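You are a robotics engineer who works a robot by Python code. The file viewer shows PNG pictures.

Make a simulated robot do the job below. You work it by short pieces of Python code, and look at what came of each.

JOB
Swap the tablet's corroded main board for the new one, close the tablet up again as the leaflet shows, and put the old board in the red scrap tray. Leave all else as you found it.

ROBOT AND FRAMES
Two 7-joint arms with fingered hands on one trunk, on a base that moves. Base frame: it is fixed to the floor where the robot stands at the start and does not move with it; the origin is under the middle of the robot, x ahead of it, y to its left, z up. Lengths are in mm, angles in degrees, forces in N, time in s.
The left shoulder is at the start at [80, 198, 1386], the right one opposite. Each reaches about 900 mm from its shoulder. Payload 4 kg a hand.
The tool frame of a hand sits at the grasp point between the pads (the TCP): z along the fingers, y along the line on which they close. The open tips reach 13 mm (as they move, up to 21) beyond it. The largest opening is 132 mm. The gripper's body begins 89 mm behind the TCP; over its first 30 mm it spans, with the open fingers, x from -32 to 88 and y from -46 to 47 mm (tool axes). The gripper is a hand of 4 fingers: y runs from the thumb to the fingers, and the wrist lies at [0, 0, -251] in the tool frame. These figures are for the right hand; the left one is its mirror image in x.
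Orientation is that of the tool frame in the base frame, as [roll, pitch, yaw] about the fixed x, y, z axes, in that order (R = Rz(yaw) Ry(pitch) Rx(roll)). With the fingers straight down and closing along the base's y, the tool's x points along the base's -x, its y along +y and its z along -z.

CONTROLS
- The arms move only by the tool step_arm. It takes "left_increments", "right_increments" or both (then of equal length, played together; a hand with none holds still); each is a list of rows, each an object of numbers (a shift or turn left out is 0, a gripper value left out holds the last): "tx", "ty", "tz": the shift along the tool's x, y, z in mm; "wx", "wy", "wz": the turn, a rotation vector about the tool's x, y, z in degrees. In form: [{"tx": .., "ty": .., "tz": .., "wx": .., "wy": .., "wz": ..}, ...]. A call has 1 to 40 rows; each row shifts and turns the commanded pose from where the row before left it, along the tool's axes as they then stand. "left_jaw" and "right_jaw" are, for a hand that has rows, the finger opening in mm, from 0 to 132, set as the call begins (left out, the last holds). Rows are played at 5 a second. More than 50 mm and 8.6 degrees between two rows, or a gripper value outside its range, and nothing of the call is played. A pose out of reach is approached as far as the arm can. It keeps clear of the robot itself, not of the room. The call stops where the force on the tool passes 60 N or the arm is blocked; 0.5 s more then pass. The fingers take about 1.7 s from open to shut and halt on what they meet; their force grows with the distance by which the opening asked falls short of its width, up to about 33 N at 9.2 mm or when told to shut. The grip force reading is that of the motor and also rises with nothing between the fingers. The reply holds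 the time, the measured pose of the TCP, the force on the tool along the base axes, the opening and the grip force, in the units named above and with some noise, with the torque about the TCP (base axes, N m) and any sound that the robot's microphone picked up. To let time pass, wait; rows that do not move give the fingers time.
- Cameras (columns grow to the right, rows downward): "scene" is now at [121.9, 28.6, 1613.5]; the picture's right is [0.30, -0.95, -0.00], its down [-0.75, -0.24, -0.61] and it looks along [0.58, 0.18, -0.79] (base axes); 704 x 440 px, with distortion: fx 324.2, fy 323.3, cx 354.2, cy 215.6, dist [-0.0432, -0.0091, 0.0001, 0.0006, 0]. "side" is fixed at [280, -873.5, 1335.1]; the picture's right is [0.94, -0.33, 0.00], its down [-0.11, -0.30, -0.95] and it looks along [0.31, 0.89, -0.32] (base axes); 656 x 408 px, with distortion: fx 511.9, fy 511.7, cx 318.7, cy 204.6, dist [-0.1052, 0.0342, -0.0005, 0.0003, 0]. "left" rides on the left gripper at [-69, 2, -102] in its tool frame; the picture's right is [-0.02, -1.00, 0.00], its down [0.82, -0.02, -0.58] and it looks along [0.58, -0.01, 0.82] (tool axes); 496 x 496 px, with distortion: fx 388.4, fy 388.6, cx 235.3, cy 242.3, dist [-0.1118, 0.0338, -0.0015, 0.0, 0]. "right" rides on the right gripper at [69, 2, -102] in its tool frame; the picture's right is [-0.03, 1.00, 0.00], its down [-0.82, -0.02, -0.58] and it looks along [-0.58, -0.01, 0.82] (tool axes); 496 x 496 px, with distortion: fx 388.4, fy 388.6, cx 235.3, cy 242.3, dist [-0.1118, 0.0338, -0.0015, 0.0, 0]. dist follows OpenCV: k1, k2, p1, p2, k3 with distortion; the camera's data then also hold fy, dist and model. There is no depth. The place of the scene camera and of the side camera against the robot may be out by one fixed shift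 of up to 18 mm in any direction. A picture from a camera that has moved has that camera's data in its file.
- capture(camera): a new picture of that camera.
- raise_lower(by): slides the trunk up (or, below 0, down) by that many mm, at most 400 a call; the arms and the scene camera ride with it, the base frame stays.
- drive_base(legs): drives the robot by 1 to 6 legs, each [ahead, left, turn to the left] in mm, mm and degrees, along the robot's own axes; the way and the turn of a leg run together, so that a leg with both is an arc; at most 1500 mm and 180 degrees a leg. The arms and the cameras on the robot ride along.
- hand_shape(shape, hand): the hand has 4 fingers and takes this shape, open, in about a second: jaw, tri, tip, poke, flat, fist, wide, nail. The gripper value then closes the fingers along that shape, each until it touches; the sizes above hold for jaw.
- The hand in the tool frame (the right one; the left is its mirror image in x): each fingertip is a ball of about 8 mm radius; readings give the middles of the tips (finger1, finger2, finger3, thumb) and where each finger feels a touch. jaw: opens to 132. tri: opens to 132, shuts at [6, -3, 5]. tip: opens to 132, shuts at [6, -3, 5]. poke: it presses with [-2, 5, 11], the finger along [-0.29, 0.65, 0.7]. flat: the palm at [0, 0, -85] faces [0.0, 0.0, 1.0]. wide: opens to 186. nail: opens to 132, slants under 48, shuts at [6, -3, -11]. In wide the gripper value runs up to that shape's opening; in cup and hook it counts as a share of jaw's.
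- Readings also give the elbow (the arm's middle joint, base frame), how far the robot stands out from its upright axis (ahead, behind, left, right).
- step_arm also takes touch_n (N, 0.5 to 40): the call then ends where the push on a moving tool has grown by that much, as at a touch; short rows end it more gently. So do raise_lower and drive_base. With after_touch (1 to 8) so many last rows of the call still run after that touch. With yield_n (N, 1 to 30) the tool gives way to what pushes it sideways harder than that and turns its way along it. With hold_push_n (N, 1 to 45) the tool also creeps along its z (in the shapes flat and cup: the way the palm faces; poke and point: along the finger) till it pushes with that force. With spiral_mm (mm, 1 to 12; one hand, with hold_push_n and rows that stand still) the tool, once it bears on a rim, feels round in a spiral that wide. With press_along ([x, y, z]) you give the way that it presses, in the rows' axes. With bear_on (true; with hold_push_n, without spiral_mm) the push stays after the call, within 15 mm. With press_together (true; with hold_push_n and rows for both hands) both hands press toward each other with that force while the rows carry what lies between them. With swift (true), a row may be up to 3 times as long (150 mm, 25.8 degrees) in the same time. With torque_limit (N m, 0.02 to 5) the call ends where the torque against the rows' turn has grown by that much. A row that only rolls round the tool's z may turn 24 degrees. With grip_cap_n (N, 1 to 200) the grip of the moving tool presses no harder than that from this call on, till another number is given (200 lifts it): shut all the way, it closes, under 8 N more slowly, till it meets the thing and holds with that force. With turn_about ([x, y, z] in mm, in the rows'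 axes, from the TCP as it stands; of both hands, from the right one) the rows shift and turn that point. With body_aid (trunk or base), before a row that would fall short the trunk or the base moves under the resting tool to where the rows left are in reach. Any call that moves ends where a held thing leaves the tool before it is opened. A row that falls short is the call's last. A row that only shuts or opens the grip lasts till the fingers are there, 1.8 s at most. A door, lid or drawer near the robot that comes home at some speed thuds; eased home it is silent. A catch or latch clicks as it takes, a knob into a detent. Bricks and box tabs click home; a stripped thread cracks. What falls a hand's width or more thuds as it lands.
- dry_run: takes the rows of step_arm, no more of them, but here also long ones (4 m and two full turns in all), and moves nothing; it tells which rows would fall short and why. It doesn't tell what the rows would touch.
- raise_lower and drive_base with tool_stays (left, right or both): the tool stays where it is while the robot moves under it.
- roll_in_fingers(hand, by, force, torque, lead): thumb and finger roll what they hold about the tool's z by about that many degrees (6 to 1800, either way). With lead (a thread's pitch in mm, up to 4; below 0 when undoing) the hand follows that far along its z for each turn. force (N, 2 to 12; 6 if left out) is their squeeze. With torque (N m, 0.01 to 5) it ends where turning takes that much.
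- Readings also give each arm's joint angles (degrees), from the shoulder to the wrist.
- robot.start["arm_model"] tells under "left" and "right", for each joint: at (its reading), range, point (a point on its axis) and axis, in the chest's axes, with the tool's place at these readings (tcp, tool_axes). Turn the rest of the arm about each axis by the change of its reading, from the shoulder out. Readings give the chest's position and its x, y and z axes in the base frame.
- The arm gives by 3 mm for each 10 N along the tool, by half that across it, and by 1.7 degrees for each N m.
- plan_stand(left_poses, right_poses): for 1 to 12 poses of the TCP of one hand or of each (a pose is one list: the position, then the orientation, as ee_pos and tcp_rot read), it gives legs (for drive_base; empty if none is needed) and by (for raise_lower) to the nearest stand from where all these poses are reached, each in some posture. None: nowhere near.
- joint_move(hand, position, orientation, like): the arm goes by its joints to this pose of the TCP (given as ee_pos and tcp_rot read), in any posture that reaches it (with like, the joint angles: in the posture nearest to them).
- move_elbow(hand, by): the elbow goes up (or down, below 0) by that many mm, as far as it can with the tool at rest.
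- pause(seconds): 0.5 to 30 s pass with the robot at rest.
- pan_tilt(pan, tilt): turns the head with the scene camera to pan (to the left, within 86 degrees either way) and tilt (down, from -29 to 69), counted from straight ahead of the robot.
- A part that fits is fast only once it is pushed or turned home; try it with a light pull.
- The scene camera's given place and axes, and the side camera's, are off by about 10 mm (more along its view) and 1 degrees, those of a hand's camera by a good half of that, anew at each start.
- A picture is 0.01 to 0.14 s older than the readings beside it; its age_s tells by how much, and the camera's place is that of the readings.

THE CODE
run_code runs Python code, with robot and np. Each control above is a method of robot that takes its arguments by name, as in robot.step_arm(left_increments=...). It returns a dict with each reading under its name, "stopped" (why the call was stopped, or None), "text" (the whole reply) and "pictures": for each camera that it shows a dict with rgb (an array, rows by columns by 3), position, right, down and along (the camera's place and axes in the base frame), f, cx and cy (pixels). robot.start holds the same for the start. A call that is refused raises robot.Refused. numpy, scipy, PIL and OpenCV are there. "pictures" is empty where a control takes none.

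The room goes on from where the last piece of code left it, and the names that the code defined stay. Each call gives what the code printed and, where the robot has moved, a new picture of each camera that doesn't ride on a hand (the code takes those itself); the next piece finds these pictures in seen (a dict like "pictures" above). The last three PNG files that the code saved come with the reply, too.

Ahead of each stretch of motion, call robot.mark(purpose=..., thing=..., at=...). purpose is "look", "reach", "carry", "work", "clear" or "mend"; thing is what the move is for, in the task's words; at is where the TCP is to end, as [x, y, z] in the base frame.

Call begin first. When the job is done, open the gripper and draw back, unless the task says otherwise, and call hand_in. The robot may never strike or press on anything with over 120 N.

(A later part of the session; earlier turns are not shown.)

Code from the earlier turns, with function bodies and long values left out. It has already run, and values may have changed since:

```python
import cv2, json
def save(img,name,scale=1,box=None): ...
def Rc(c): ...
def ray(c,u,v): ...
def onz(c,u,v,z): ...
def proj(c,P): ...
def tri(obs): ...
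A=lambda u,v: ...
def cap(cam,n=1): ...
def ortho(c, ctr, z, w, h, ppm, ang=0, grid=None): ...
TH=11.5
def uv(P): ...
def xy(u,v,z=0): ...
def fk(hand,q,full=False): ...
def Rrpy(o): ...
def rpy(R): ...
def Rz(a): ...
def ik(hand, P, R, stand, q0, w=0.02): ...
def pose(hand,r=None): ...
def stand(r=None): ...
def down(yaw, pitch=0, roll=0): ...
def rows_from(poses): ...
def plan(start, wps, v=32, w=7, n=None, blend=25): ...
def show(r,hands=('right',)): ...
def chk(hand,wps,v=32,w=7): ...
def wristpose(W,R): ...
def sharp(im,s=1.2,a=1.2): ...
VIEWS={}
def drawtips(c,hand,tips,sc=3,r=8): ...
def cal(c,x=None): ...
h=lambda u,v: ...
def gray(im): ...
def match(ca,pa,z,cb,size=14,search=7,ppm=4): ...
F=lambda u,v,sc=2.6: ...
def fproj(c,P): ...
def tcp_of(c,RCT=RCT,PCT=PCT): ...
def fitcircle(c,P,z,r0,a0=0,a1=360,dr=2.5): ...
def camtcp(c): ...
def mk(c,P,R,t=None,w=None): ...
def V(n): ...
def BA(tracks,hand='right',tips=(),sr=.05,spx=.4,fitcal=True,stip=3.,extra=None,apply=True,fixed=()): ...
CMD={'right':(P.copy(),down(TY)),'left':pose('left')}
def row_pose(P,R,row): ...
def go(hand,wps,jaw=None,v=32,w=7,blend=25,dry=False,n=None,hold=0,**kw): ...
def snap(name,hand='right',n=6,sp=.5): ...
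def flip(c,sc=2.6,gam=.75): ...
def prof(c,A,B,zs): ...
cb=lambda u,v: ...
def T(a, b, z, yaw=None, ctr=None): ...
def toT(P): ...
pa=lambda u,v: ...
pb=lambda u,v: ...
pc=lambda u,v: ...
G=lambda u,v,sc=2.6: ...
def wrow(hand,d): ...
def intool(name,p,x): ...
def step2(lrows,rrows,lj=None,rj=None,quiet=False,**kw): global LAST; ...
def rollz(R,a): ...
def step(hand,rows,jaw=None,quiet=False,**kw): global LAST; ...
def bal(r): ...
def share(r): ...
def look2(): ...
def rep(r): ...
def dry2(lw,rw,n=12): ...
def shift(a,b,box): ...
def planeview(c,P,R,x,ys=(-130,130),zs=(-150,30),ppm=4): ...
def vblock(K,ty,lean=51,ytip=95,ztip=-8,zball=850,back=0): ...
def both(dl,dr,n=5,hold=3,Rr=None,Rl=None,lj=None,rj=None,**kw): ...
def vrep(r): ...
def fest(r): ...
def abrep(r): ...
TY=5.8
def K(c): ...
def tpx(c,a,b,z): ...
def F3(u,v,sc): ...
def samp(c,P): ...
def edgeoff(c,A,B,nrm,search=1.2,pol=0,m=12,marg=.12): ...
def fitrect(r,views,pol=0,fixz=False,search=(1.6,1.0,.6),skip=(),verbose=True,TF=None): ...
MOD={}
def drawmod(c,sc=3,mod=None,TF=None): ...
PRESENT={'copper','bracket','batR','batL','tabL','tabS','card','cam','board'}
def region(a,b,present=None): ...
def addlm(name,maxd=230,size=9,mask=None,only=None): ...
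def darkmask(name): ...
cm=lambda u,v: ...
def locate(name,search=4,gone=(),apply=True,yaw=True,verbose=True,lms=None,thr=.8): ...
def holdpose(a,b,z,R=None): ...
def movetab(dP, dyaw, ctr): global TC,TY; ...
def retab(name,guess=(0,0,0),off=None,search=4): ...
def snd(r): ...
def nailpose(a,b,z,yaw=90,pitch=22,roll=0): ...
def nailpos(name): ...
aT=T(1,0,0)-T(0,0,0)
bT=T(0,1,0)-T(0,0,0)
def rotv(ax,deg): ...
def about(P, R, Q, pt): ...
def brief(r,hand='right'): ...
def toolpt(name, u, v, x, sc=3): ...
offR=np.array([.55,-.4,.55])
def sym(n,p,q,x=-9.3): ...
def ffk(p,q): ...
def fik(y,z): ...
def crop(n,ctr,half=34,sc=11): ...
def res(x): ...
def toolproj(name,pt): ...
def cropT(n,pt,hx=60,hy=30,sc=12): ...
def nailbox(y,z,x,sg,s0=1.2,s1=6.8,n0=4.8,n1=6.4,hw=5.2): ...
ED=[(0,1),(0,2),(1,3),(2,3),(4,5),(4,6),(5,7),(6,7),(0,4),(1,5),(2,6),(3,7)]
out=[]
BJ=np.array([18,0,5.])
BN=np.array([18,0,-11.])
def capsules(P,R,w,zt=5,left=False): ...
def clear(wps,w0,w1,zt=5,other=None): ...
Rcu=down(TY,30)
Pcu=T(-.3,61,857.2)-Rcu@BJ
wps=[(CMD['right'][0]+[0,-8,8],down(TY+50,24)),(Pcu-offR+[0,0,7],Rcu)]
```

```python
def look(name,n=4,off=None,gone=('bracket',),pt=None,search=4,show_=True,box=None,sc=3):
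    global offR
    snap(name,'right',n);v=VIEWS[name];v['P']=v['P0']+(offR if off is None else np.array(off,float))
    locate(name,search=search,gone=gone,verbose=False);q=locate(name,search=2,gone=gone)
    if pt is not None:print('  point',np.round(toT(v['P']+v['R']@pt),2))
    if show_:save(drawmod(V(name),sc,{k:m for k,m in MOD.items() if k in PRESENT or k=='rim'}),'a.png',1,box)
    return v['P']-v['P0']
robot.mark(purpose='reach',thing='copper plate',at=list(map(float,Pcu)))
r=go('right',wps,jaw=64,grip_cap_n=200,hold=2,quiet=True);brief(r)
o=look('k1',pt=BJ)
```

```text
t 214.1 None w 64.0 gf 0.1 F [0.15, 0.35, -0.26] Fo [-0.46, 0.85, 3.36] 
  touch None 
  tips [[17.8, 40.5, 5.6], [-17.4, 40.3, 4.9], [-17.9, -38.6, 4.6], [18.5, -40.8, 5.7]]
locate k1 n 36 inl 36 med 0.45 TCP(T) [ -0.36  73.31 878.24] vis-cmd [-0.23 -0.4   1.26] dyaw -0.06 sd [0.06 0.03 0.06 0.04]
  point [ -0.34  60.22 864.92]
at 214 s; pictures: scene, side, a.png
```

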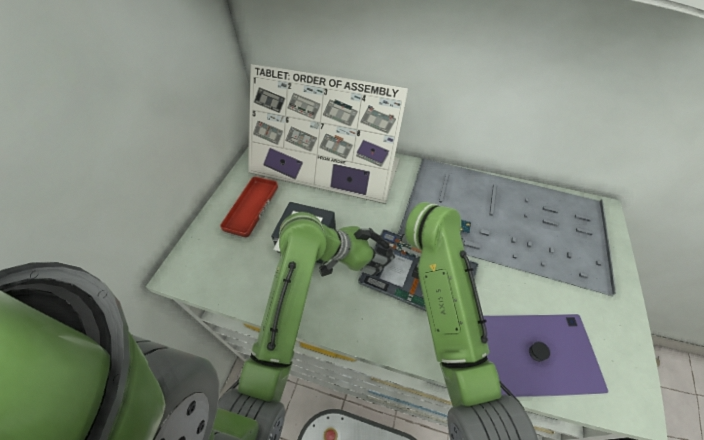

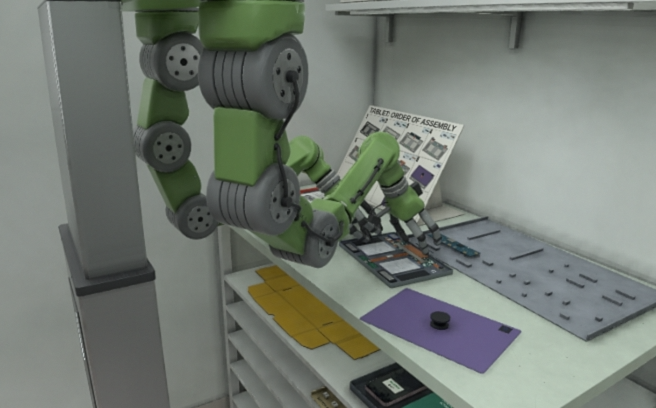

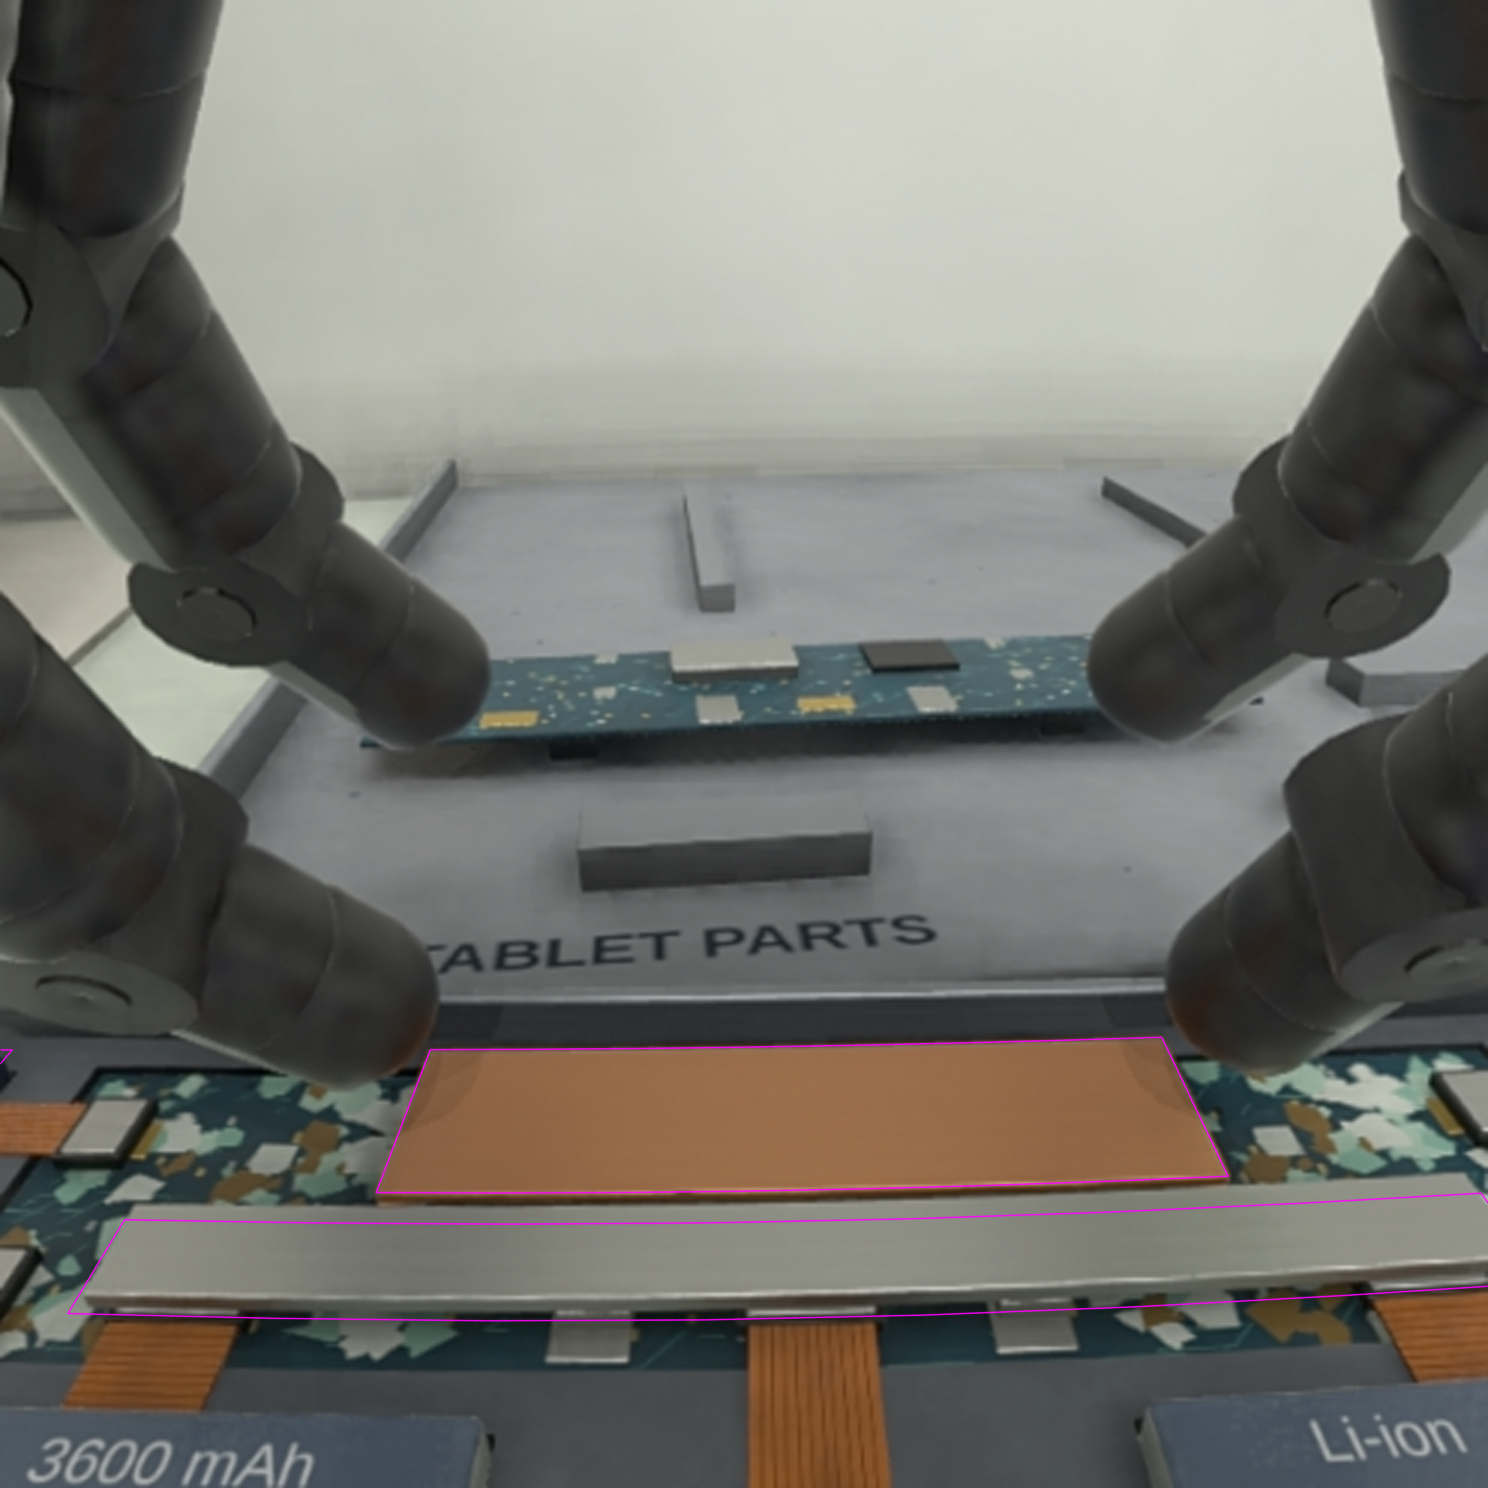

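```python
offR=o.copy()
cl=cap('left',1);cl['hand']='left';PL,RL=camtcp(cl);CMD['left']=((PL+pose('left')[0])/2-[0,0,1.3],RL);print(CMD['left'][0])
robot.mark(purpose='reach',thing='copper plate',at=list(map(float,Pcu)))
d=bT*.6+[0,0,-9.3]
r=both([0,0,-6.5],d,n=6,hold=3,quiet=True);brief(r)
o=look('k2',pt=BJ,box=(0,700,1488,1488))
```

```text
[799.03 195.91 869.54]
t 216.4 None w 63.8 gf 0.0 F [0.28, -0.39, 1.83] Fo [-1.24, -0.35, 14.38] 
  touch [[21.6, 37.7, 11.5], None, None, [21.6, -38.1, 10.8]] 
  tips [[17.8, 40.5, 5.6], [-17.4, 40.3, 4.9], [-17.9, -38.6, 4.6], [17.8, -39.1, 4.5]]
locate k2 n 25 inl 24 med 0.52 TCP(T) [  0.23  74.22 869.23] vis-cmd [ 0.13 -0.97  1.55] dyaw 0.12 sd [0.05 0.03 0.06 0.04]
  point [  0.28  61.13 855.9 ]
at 216 s; pictures: scene, side, a.png
```

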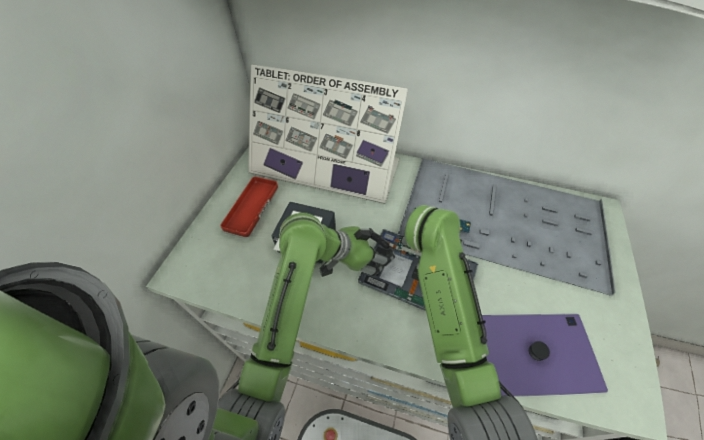

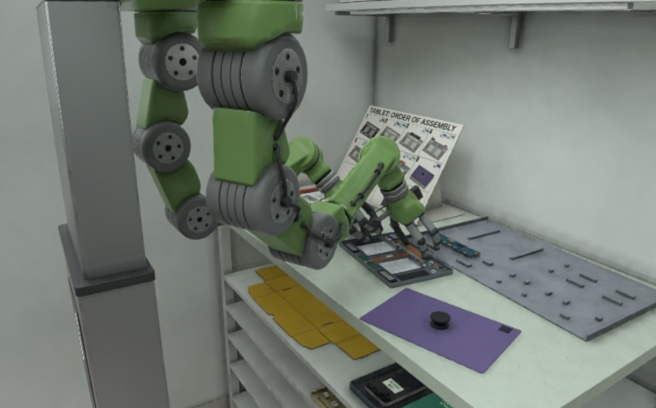

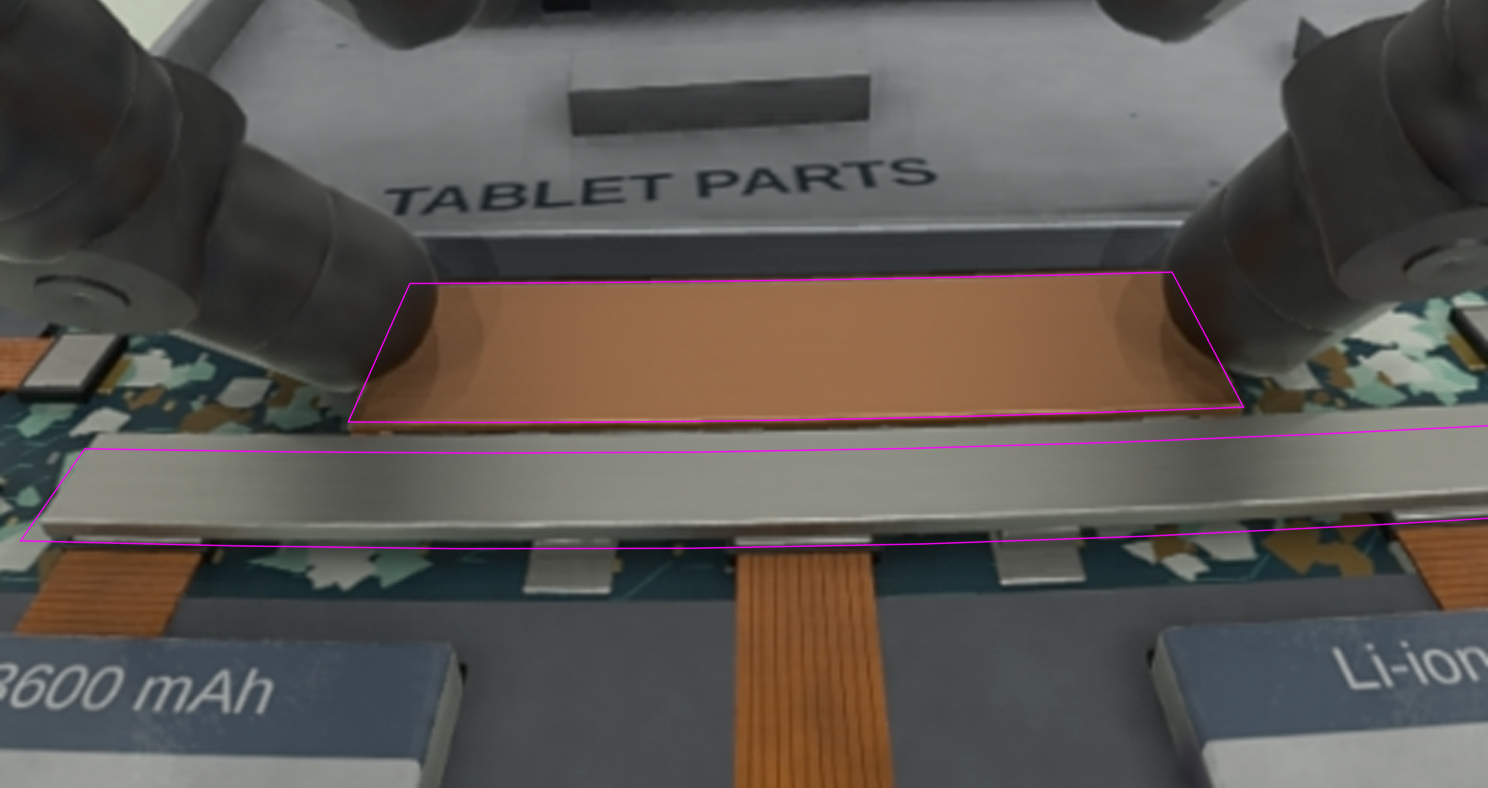

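```python
P,R=CMD['right']
r=go('right',[(P+[0,0,-1.0]-aT*.4,R)],n=2,hold=5,jaw=48,grip_cap_n=20,quiet=True);brief(r)
o=look('k3',pt=BJ,box=(0,700,1488,1488))
```

```text
t 218.3 None w 50.0 gf 5.9 F [0.5, -0.4, 3.79] Fo [-1.59, -0.67, 14.57] 
  touch [[20.8, 37.1, 13.9], None, None, [20.1, -37.2, 13.1]] 
  tips [[16.9, 35.1, 5.4], [-18.0, 25.9, 3.9], [-18.3, -25.7, 3.6], [18.0, -35.1, 5.3]]
locate k3 n 32 inl 26 med 0.57 TCP(T) [ -0.36  74.02 869.69] vis-cmd [-0.08 -0.8   3.01] dyaw 0.06 sd [0.06 0.04 0.06 0.05]
  point [ -0.38  60.92 856.38]
at 218 s; pictures: scene, side, a.png
```

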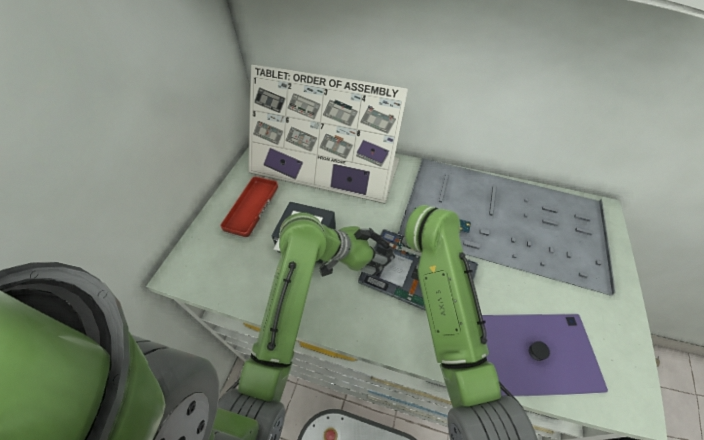

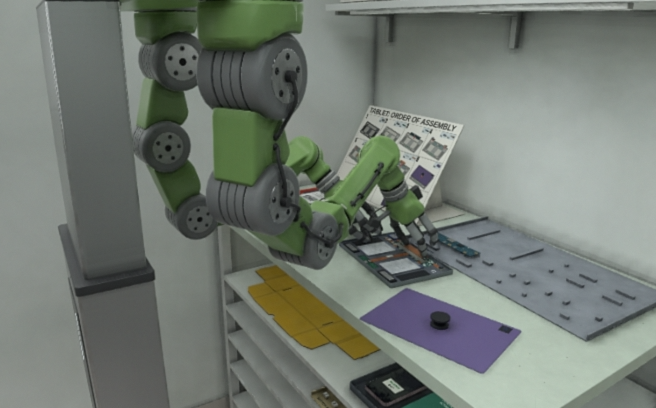

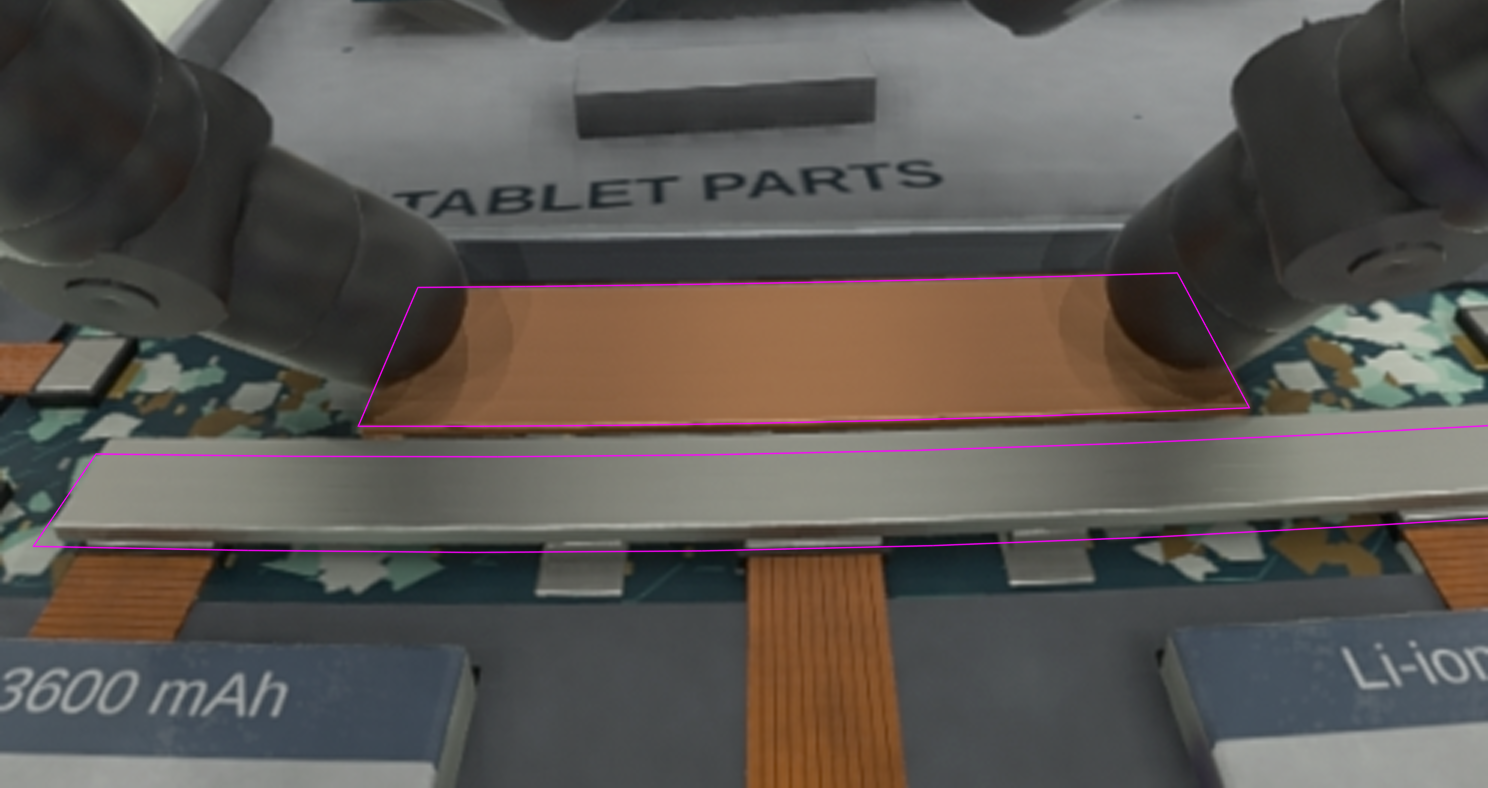

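```python
r=step('right',[{'tz':0.}]*4,jaw=36,grip_cap_n=20,quiet=True);brief(r)
```

```text
t 219.3 None w 44.4 gf 19.6 F [0.11, -0.76, 3.87] Fo [-1.18, -0.33, 14.05] 
  touch [[20.5, 38.9, 13.9], None, None, [18.9, -37.8, 13.6]] 
  tips [[16.9, 35.1, 5.4], [-17.8, 5.9, -2.1], [-17.5, -5.9, -1.8], [18.0, -35.1, 5.3]]
at 219 s; pictures: scene, side
```

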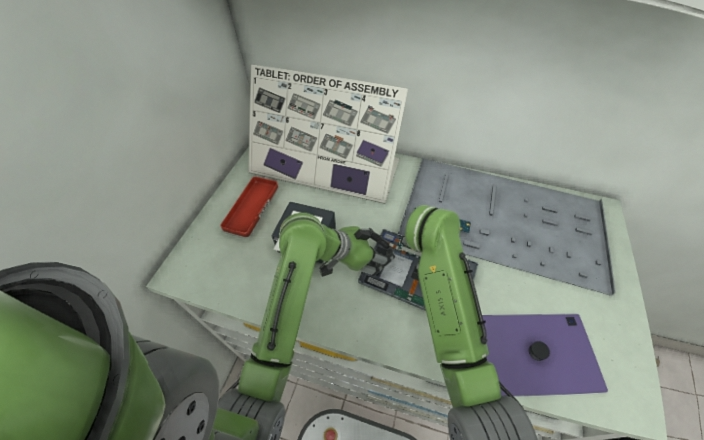

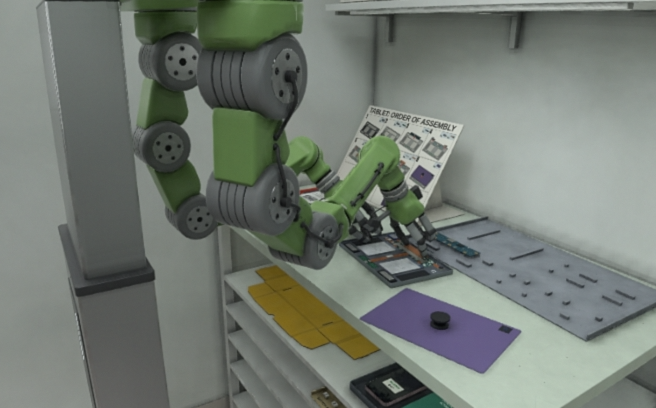

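```python
def pull(dz=2,n=6,hand='right',stop=True):
    for i in range(n):
        P,R=CMD[hand];r=go(hand,[(P+[0,0,dz],R)],n=1,hold=2,quiet=True)
        print('  z+%.1f'%(dz*(i+1)),end=' ');brief(r,hand)
        if r['stopped']:resync(other=hand);break
        if stop and 'heard' in r['text']:break
    return r
def resync(other='right'):
    h='left' if other=='right' else 'right'
    c=cap(h,1);c['hand']=h;P,R=camtcp(c);CMD[h]=((P+pose(h)[0])/2-([0,0,1.3] if h=='left' else 0),R);print('  resynced',h)
robot.mark(purpose='work',thing='copper plate',at=list(map(float,CMD['right'][0]+[0,0,12])))
r=pull(2.5,4)
o=look('k4',pt=BJ,box=(0,700,1488,1488),gone=('bracket','copper'))
```

```text
z+2.5 t 220.2 None w 44.4 gf 19.4 F [0.37, -0.85, -0.97] Fo [-1.97, 0.48, 14.92] 
  touch [[20.2, 37.9, 13.5], None, None, [18.7, -37.7, 13.3]] 
  tips [[16.9, 35.1, 5.4], [-17.8, 5.9, -2.1], [-17.5, -5.9, -1.8], [18.0, -35.1, 5.3]]
  z+5.0 t 221.9 None w 44.2 gf 19.5 F [-0.21, -0.25, -0.76] Fo [-1.42, -0.1, 14.79] 
  touch [[17.9, 38.0, 13.6], None, None, [18.8, -37.9, 13.0]] 
  tips [[18.0, 38.2, 5.0], [-17.8, 5.9, -2.1], [-17.5, -5.9, -1.8], [17.9, -33.9, 4.3]]
  >> heard: pop
locate k4 n 37 inl 36 med 0.57 TCP(T) [  0.18  74.18 871.36] vis-cmd [ 0.12 -1.32 -0.32] dyaw -0.01 sd [0.06 0.04 0.06 0.04]
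  point [  0.23  61.08 858.04]
at 222 s; pictures: scene, side, a.png
```

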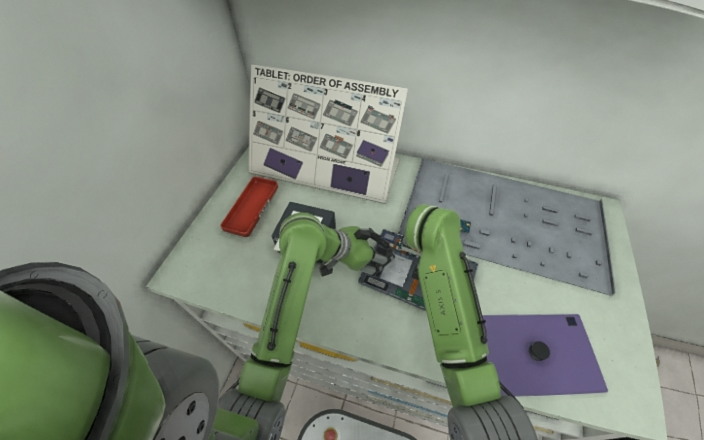

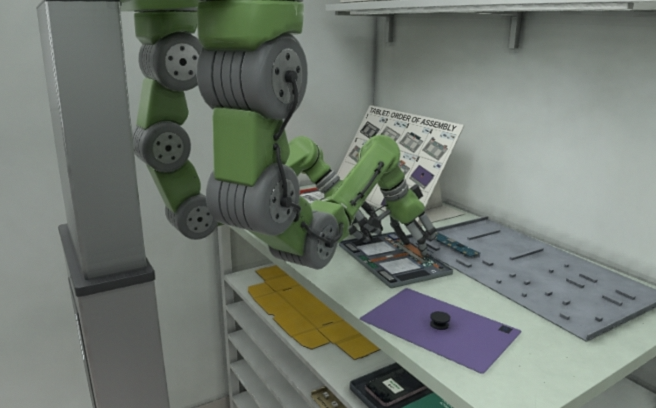

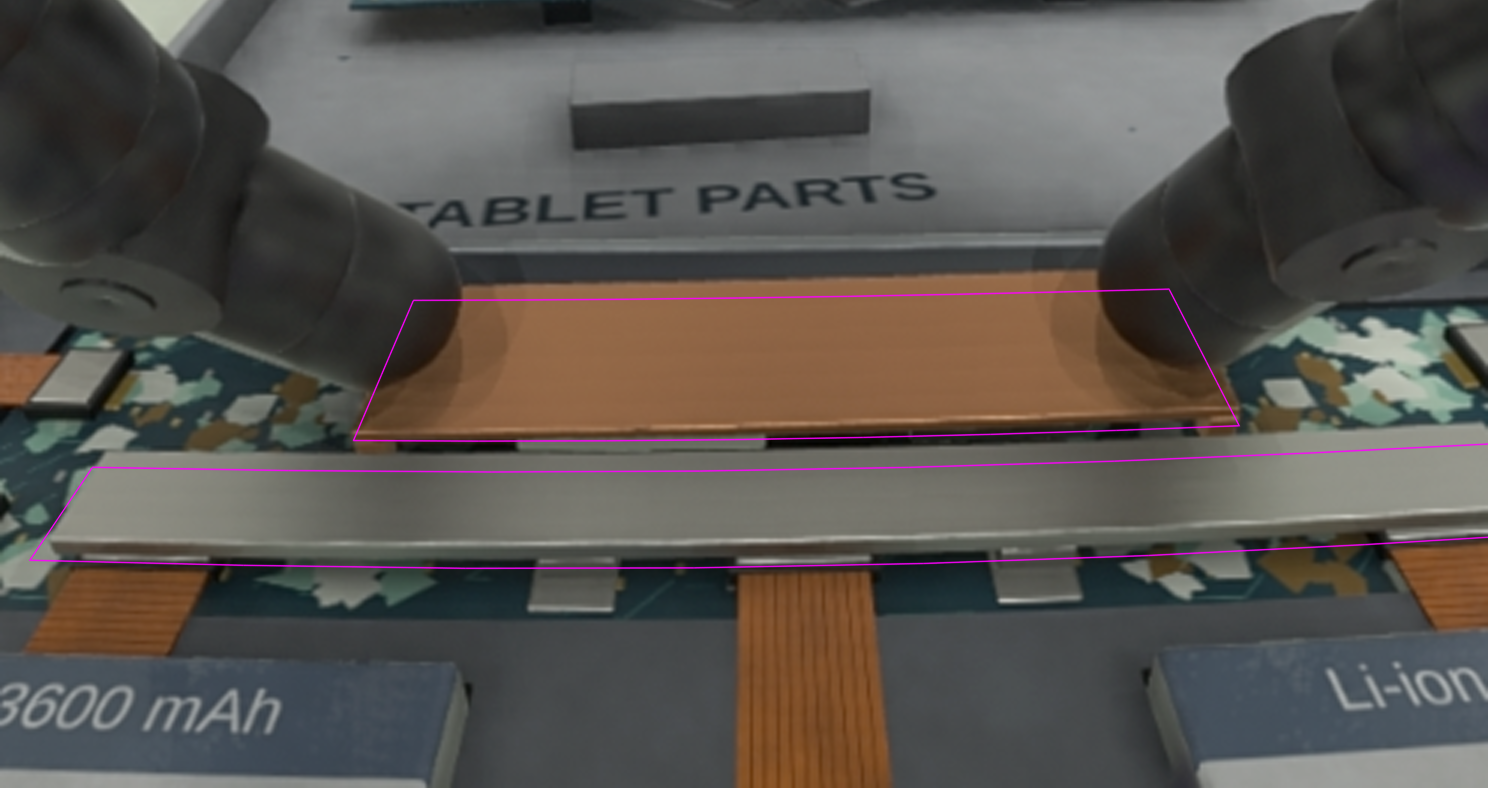

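```python
def px(name,u,v,z,sc=3):
    return onz(V(name),495-((u+.5)/sc-.5),495-((v+.5)/sc-.5),z)
for lab,p,z in [('rail1 nl',(699,611),844.6),('rail1 nr',(735,610),844.6),('rail2 far',(1104,497),844.6),('rail2 mid',(1190,546),844.6),('blk l',(581,891),844.6),('blk r',(870,873),844.6),('board nl',(362,741),852),('board nr',(1262,698),852),('blk2',(1360,707),844.6)]:
    print(lab,np.round(uv(px('k1',*p,z)),1))
c=cap('scene',6);save(ortho(c,xy(1030,-270,846),846,640,400,2.2,ang=TH,grid=50),'c.png')
```

```text
rail1 nl [1048.9  -74.4  844.6]
rail1 nr [1048.3  -82.7  844.6]
rail2 far [1152.6 -215.7  844.6]
rail2 mid [1089.  -215.1  844.6]
blk l [928.4 -49.2 844.6]
blk r [927.4 -88.6 844.6]
board nl [967.3 -14.2 852. ]
board nr [ 962.6 -165.6  852. ]
blk2 [ 972.7 -193.1  844.6]
at 222 s; pictures: c.png
```

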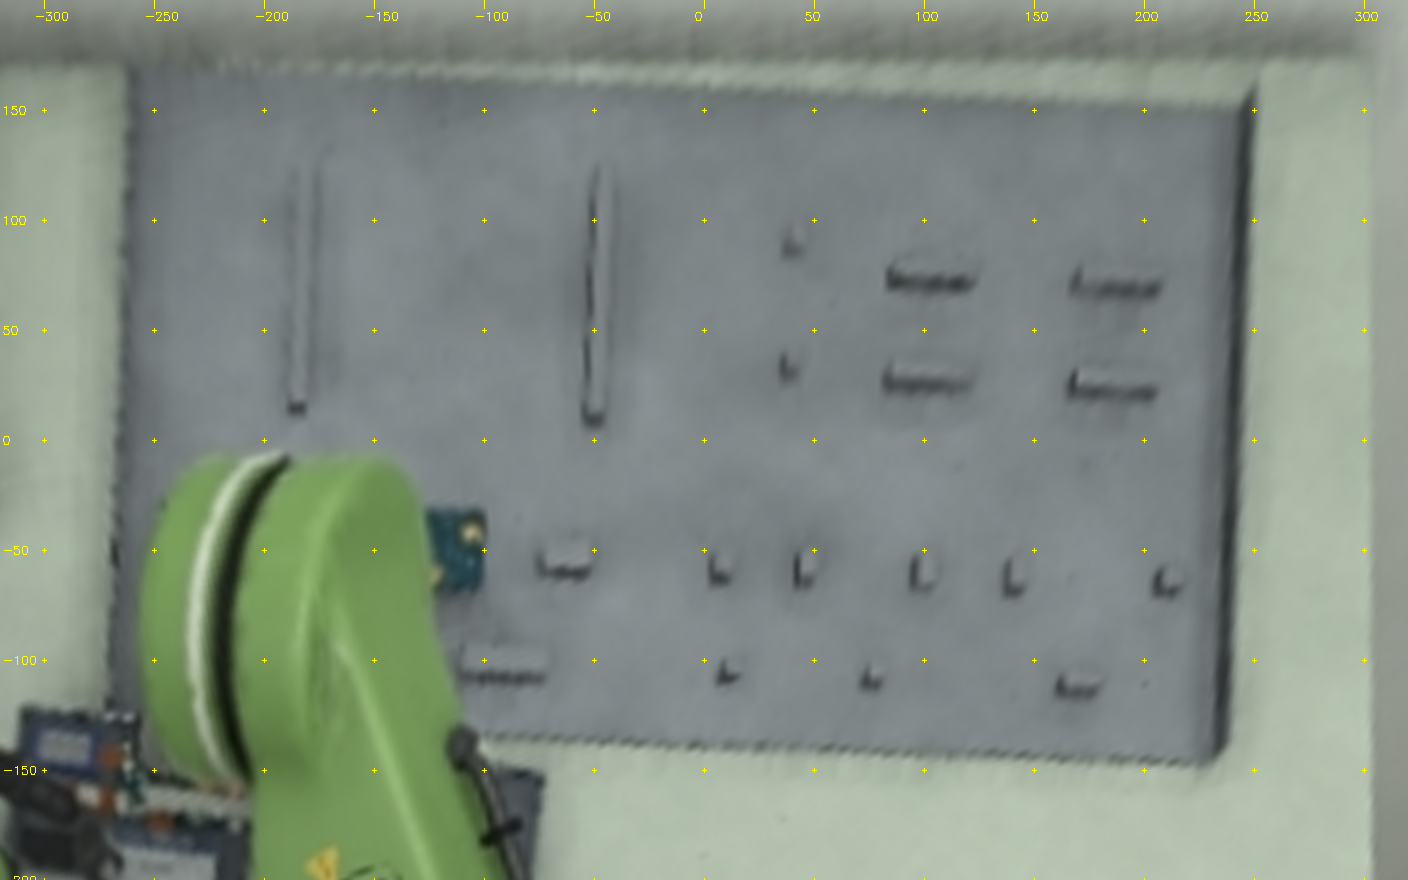

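```python
offR=np.array([0,-.8,.7])
P,R=CMD['right']
Ppk=xy(1015,-272,856.0)-R@BJ
wps=[(P+[0,0,24],R),(Ppk-offR+[0,0,26],R),(Ppk-offR+[0,0,2],R)]
robot.mark(purpose='carry',thing='copper plate',at=list(map(float,Ppk)))
go('right',wps,v=25,dry=True)
r=go('right',wps,v=25,blend=15,hold=2,quiet=True);brief(r)
PRESENT.discard('copper')
snap('k5','right',4);VIEWS['k5']['P']+=offR
save(flip(V('k5'),3,.8),'a.png')
```

```text
14 rows: every row is in reach
t 225.2 None w 44.2 gf 19.5 F [0.95, -0.12, -0.01] Fo [-1.2, 0.57, 14.1] 
  touch [[19.7, 38.2, 13.2], None, None, [19.3, -36.6, 12.5]] 
  tips [[18.0, 38.2, 5.0], [-17.8, 5.9, -2.1], [-17.5, -5.9, -1.8], [17.9, -33.9, 4.3]]
at 225 s; pictures: scene, side, a.png
```

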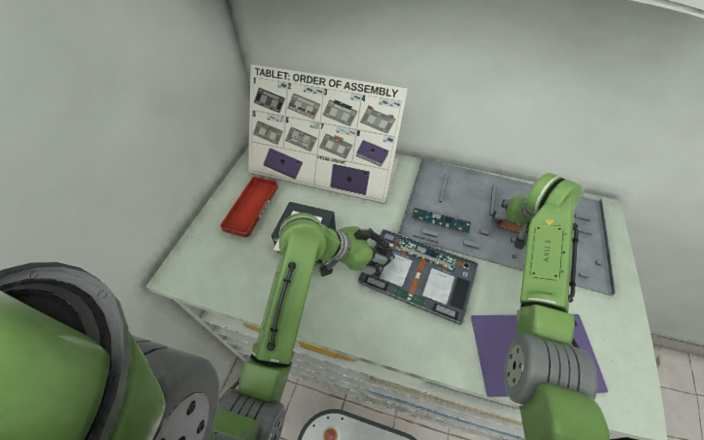

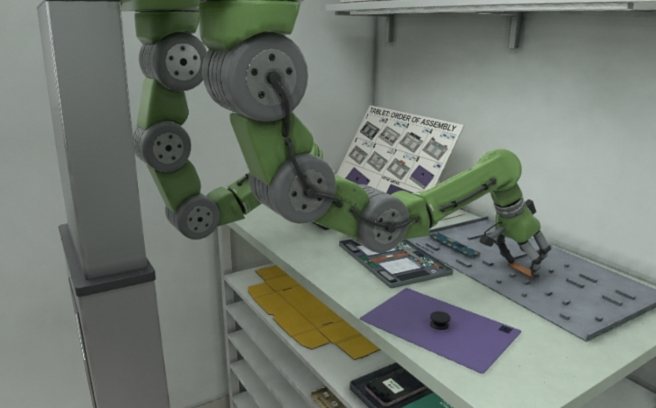

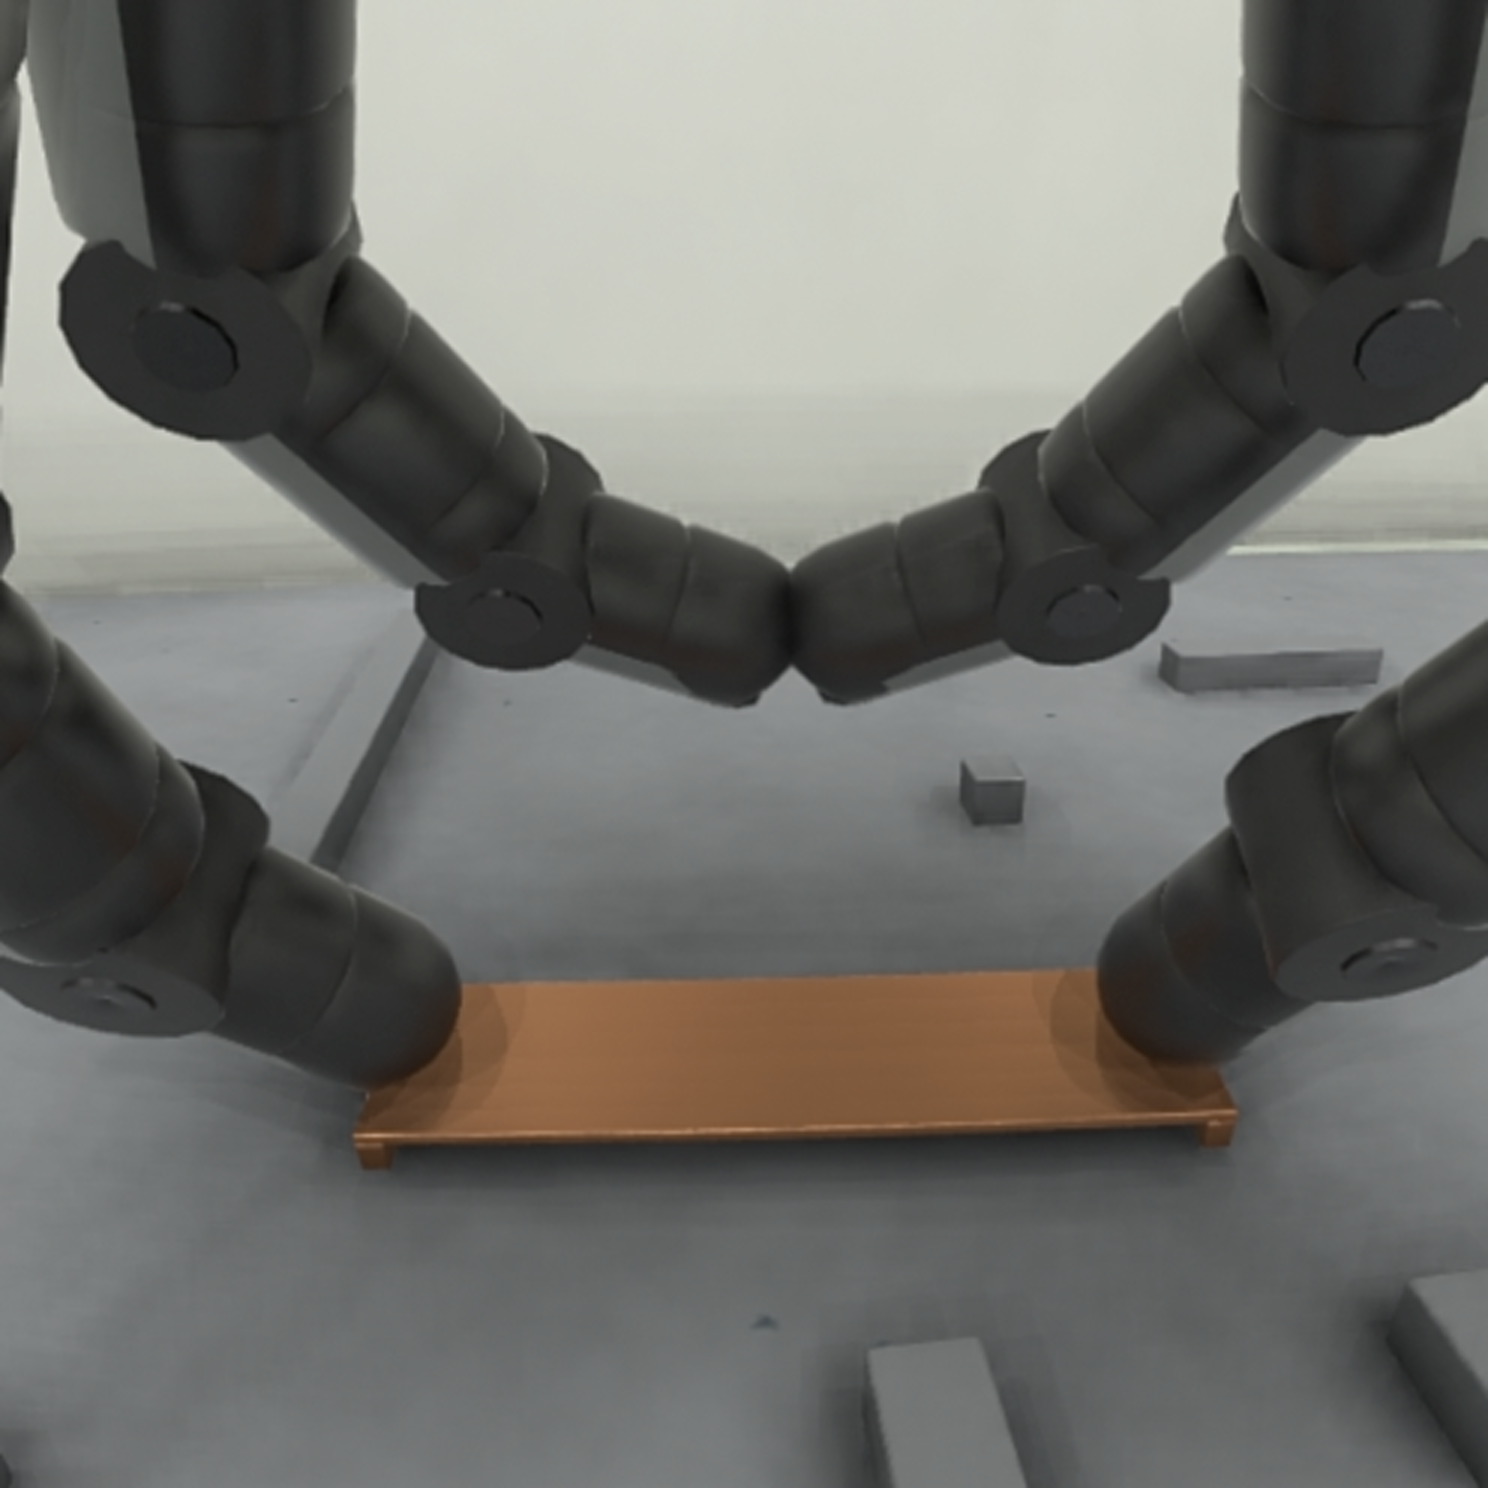

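```python
P,R=CMD['right']
r=go('right',[(P+[0,0,-2.6],R)],n=3,hold=3,quiet=True);brief(r)
```

```text
t 226.9 None w 44.2 gf 19.7 F [-0.44, 0.29, 3.32] Fo [-1.47, -0.86, 11.95] 
  touch [[18.8, 37.9, 13.6], None, None, [19.2, -37.3, 13.9]] 
  tips [[18.0, 38.2, 5.0], [-17.8, 5.9, -2.1], [-17.5, -5.9, -1.8], [17.9, -33.9, 4.3]]
at 227 s; pictures: scene, side
```

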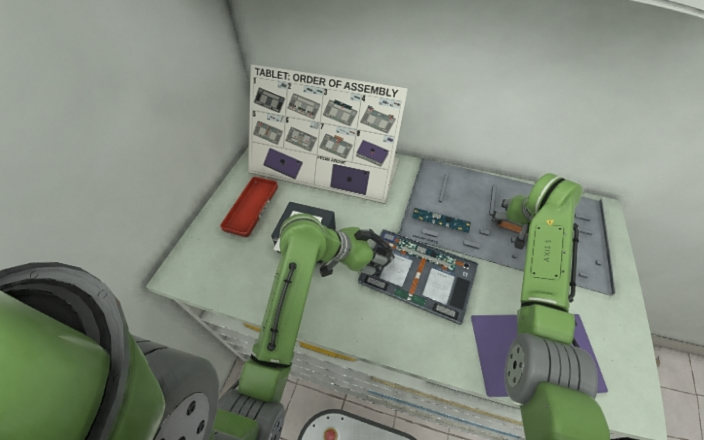

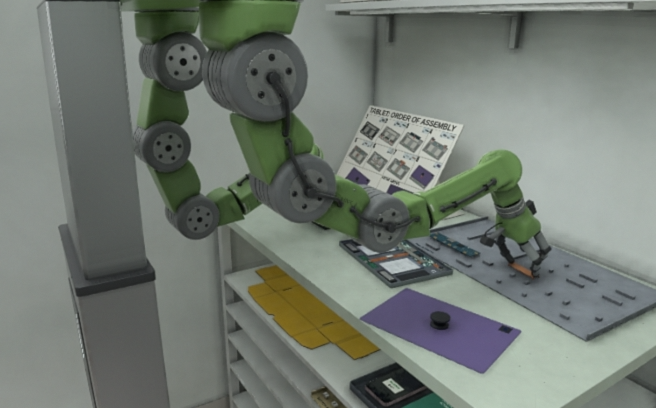

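```python
PARK={}
PARK['copper']=(CMD['right'][0].copy(),CMD['right'][1].copy())
snap('cu_park0','right',4);VIEWS['cu_park0']['P']+=offR
robot.mark(purpose='clear',thing='copper plate',at=list(map(float,CMD['right'][0]+[0,0,25])))
P,R=CMD['right']
r=go('right',[(P+[0,0,.8],R)],n=2,hold=4,jaw=66,quiet=True);brief(r)
snap('cu_park','right',4);VIEWS['cu_park']['P']+=offR
save(flip(V('cu_park'),3,.8),'a.png',1,(0,500,1488,1400))
```

```text
t 229.2 None w 66.5 gf 0.0 F [-0.34, 0.17, -0.08] Fo [-1.43, 0.02, 14.19] 
  touch [[21.8, 38.4, 11.2], None, None, None] 
  tips [[17.8, 42.2, 5.4], [-18.1, 41.3, 4.8], [-17.8, -41.0, 5.1], [17.4, -40.5, 4.9]]
at 229 s; pictures: scene, side, a.png
```

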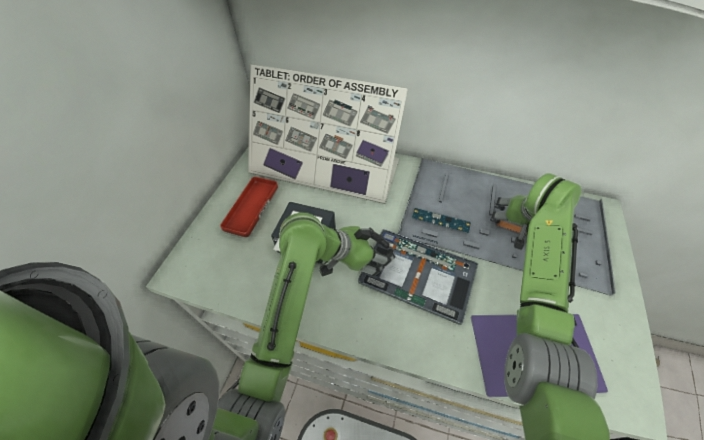

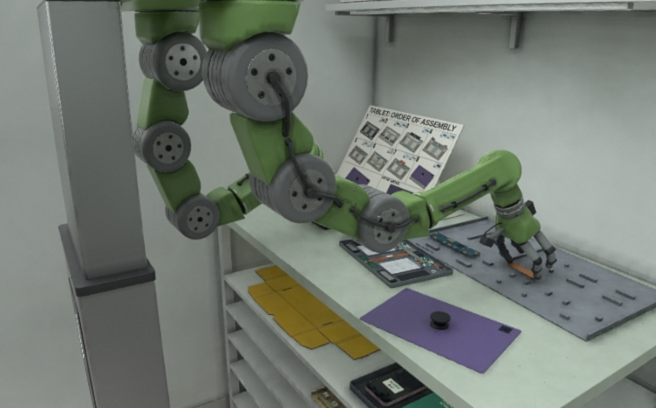

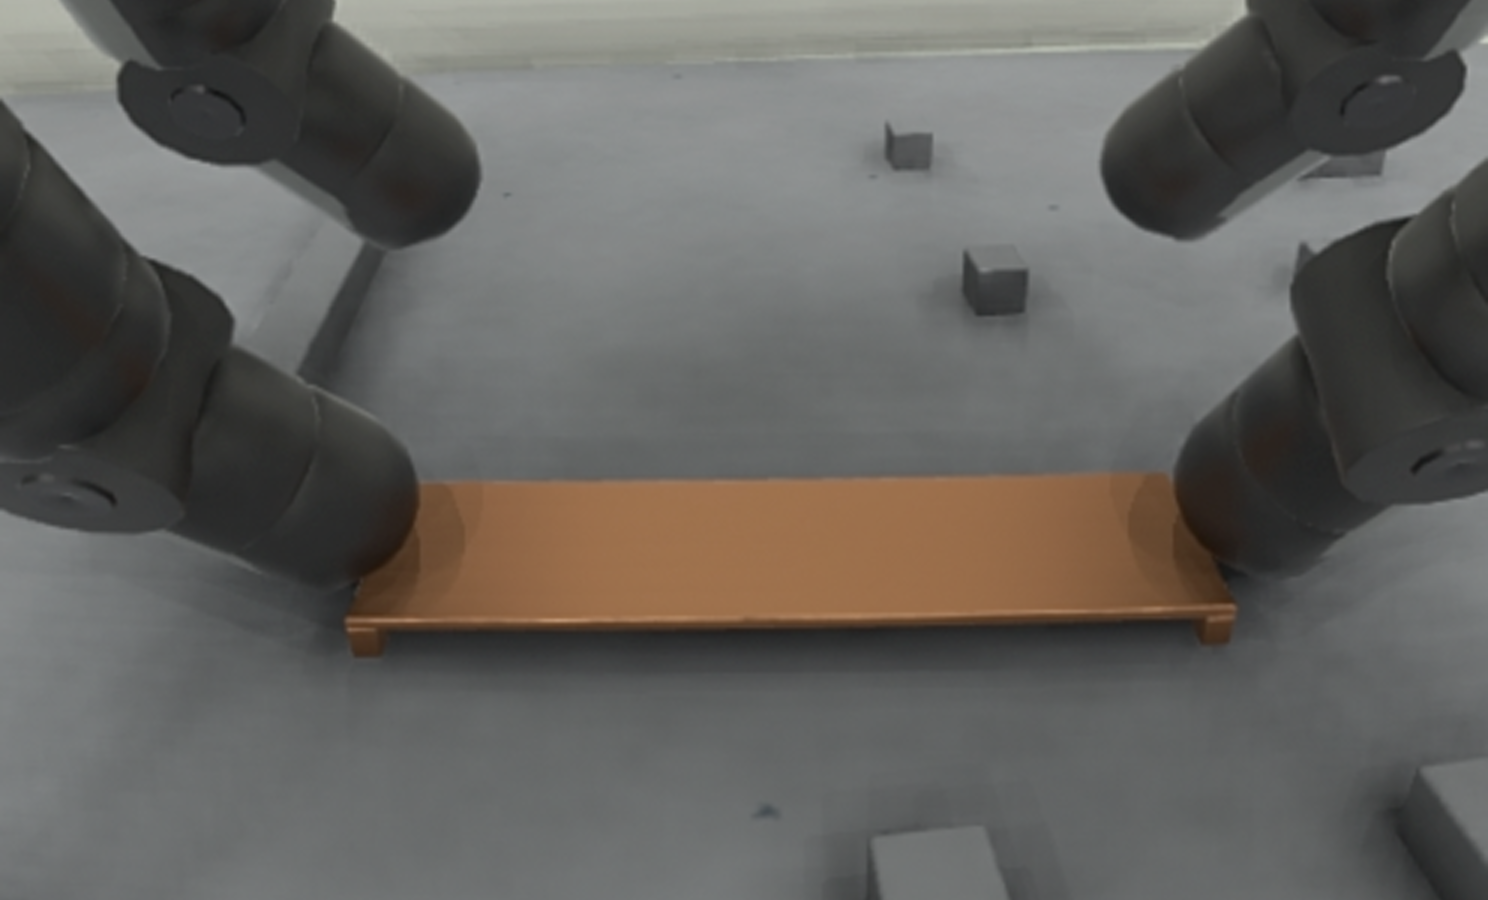

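```python
P,R=CMD['right'];Rbr=down(TY+90,25)
Pbr=T(1,47,856)-Rbr@BN
wps=[(P+[0,0,28],R),(Pbr-offR+[0,0,36],Rbr)]
print(clear(wps,66,66))
robot.mark(purpose='reach',thing='bracket',at=list(map(float,Pbr)))
r=go('right',wps,blend=20,quiet=True);brief(r)
r=robot.hand_shape(shape='nail',hand='right');LAST=r
o=look('m1',n=8,pt=BN,show_=False)
save(flip(V('m1'),3,.8),'a.png')
```

```text
[(254, 845), (256, 855), (258, 868), (242, 873), (221, 872), (202, 871), (184, 871), (167, 870), (149, 870), (128, 869), (107, 869), (88, 868), (69, 868), (50, 867), (32, 867), (21, 867), (16, 867)]
t 232.8 None w 66.2 gf 0.0 F [0.8, -0.1, -0.1] Fo None 
  touch None 
  tips [[18.4, 40.5, 6.0], [-18.1, 41.3, 4.8], [-17.8, -41.0, 5.1], [17.4, -40.5, 4.9]]
locate m1 n 107 inl 100 med 0.52 TCP(T) [-19.93  47.23 888.94] vis-cmd [ 0.23 -0.81  0.01] dyaw -0.28 sd [0.09 0.18 0.13 0.08]
  point [  1.02  47.07 891.36]
at 234 s; pictures: scene, side, a.png
```

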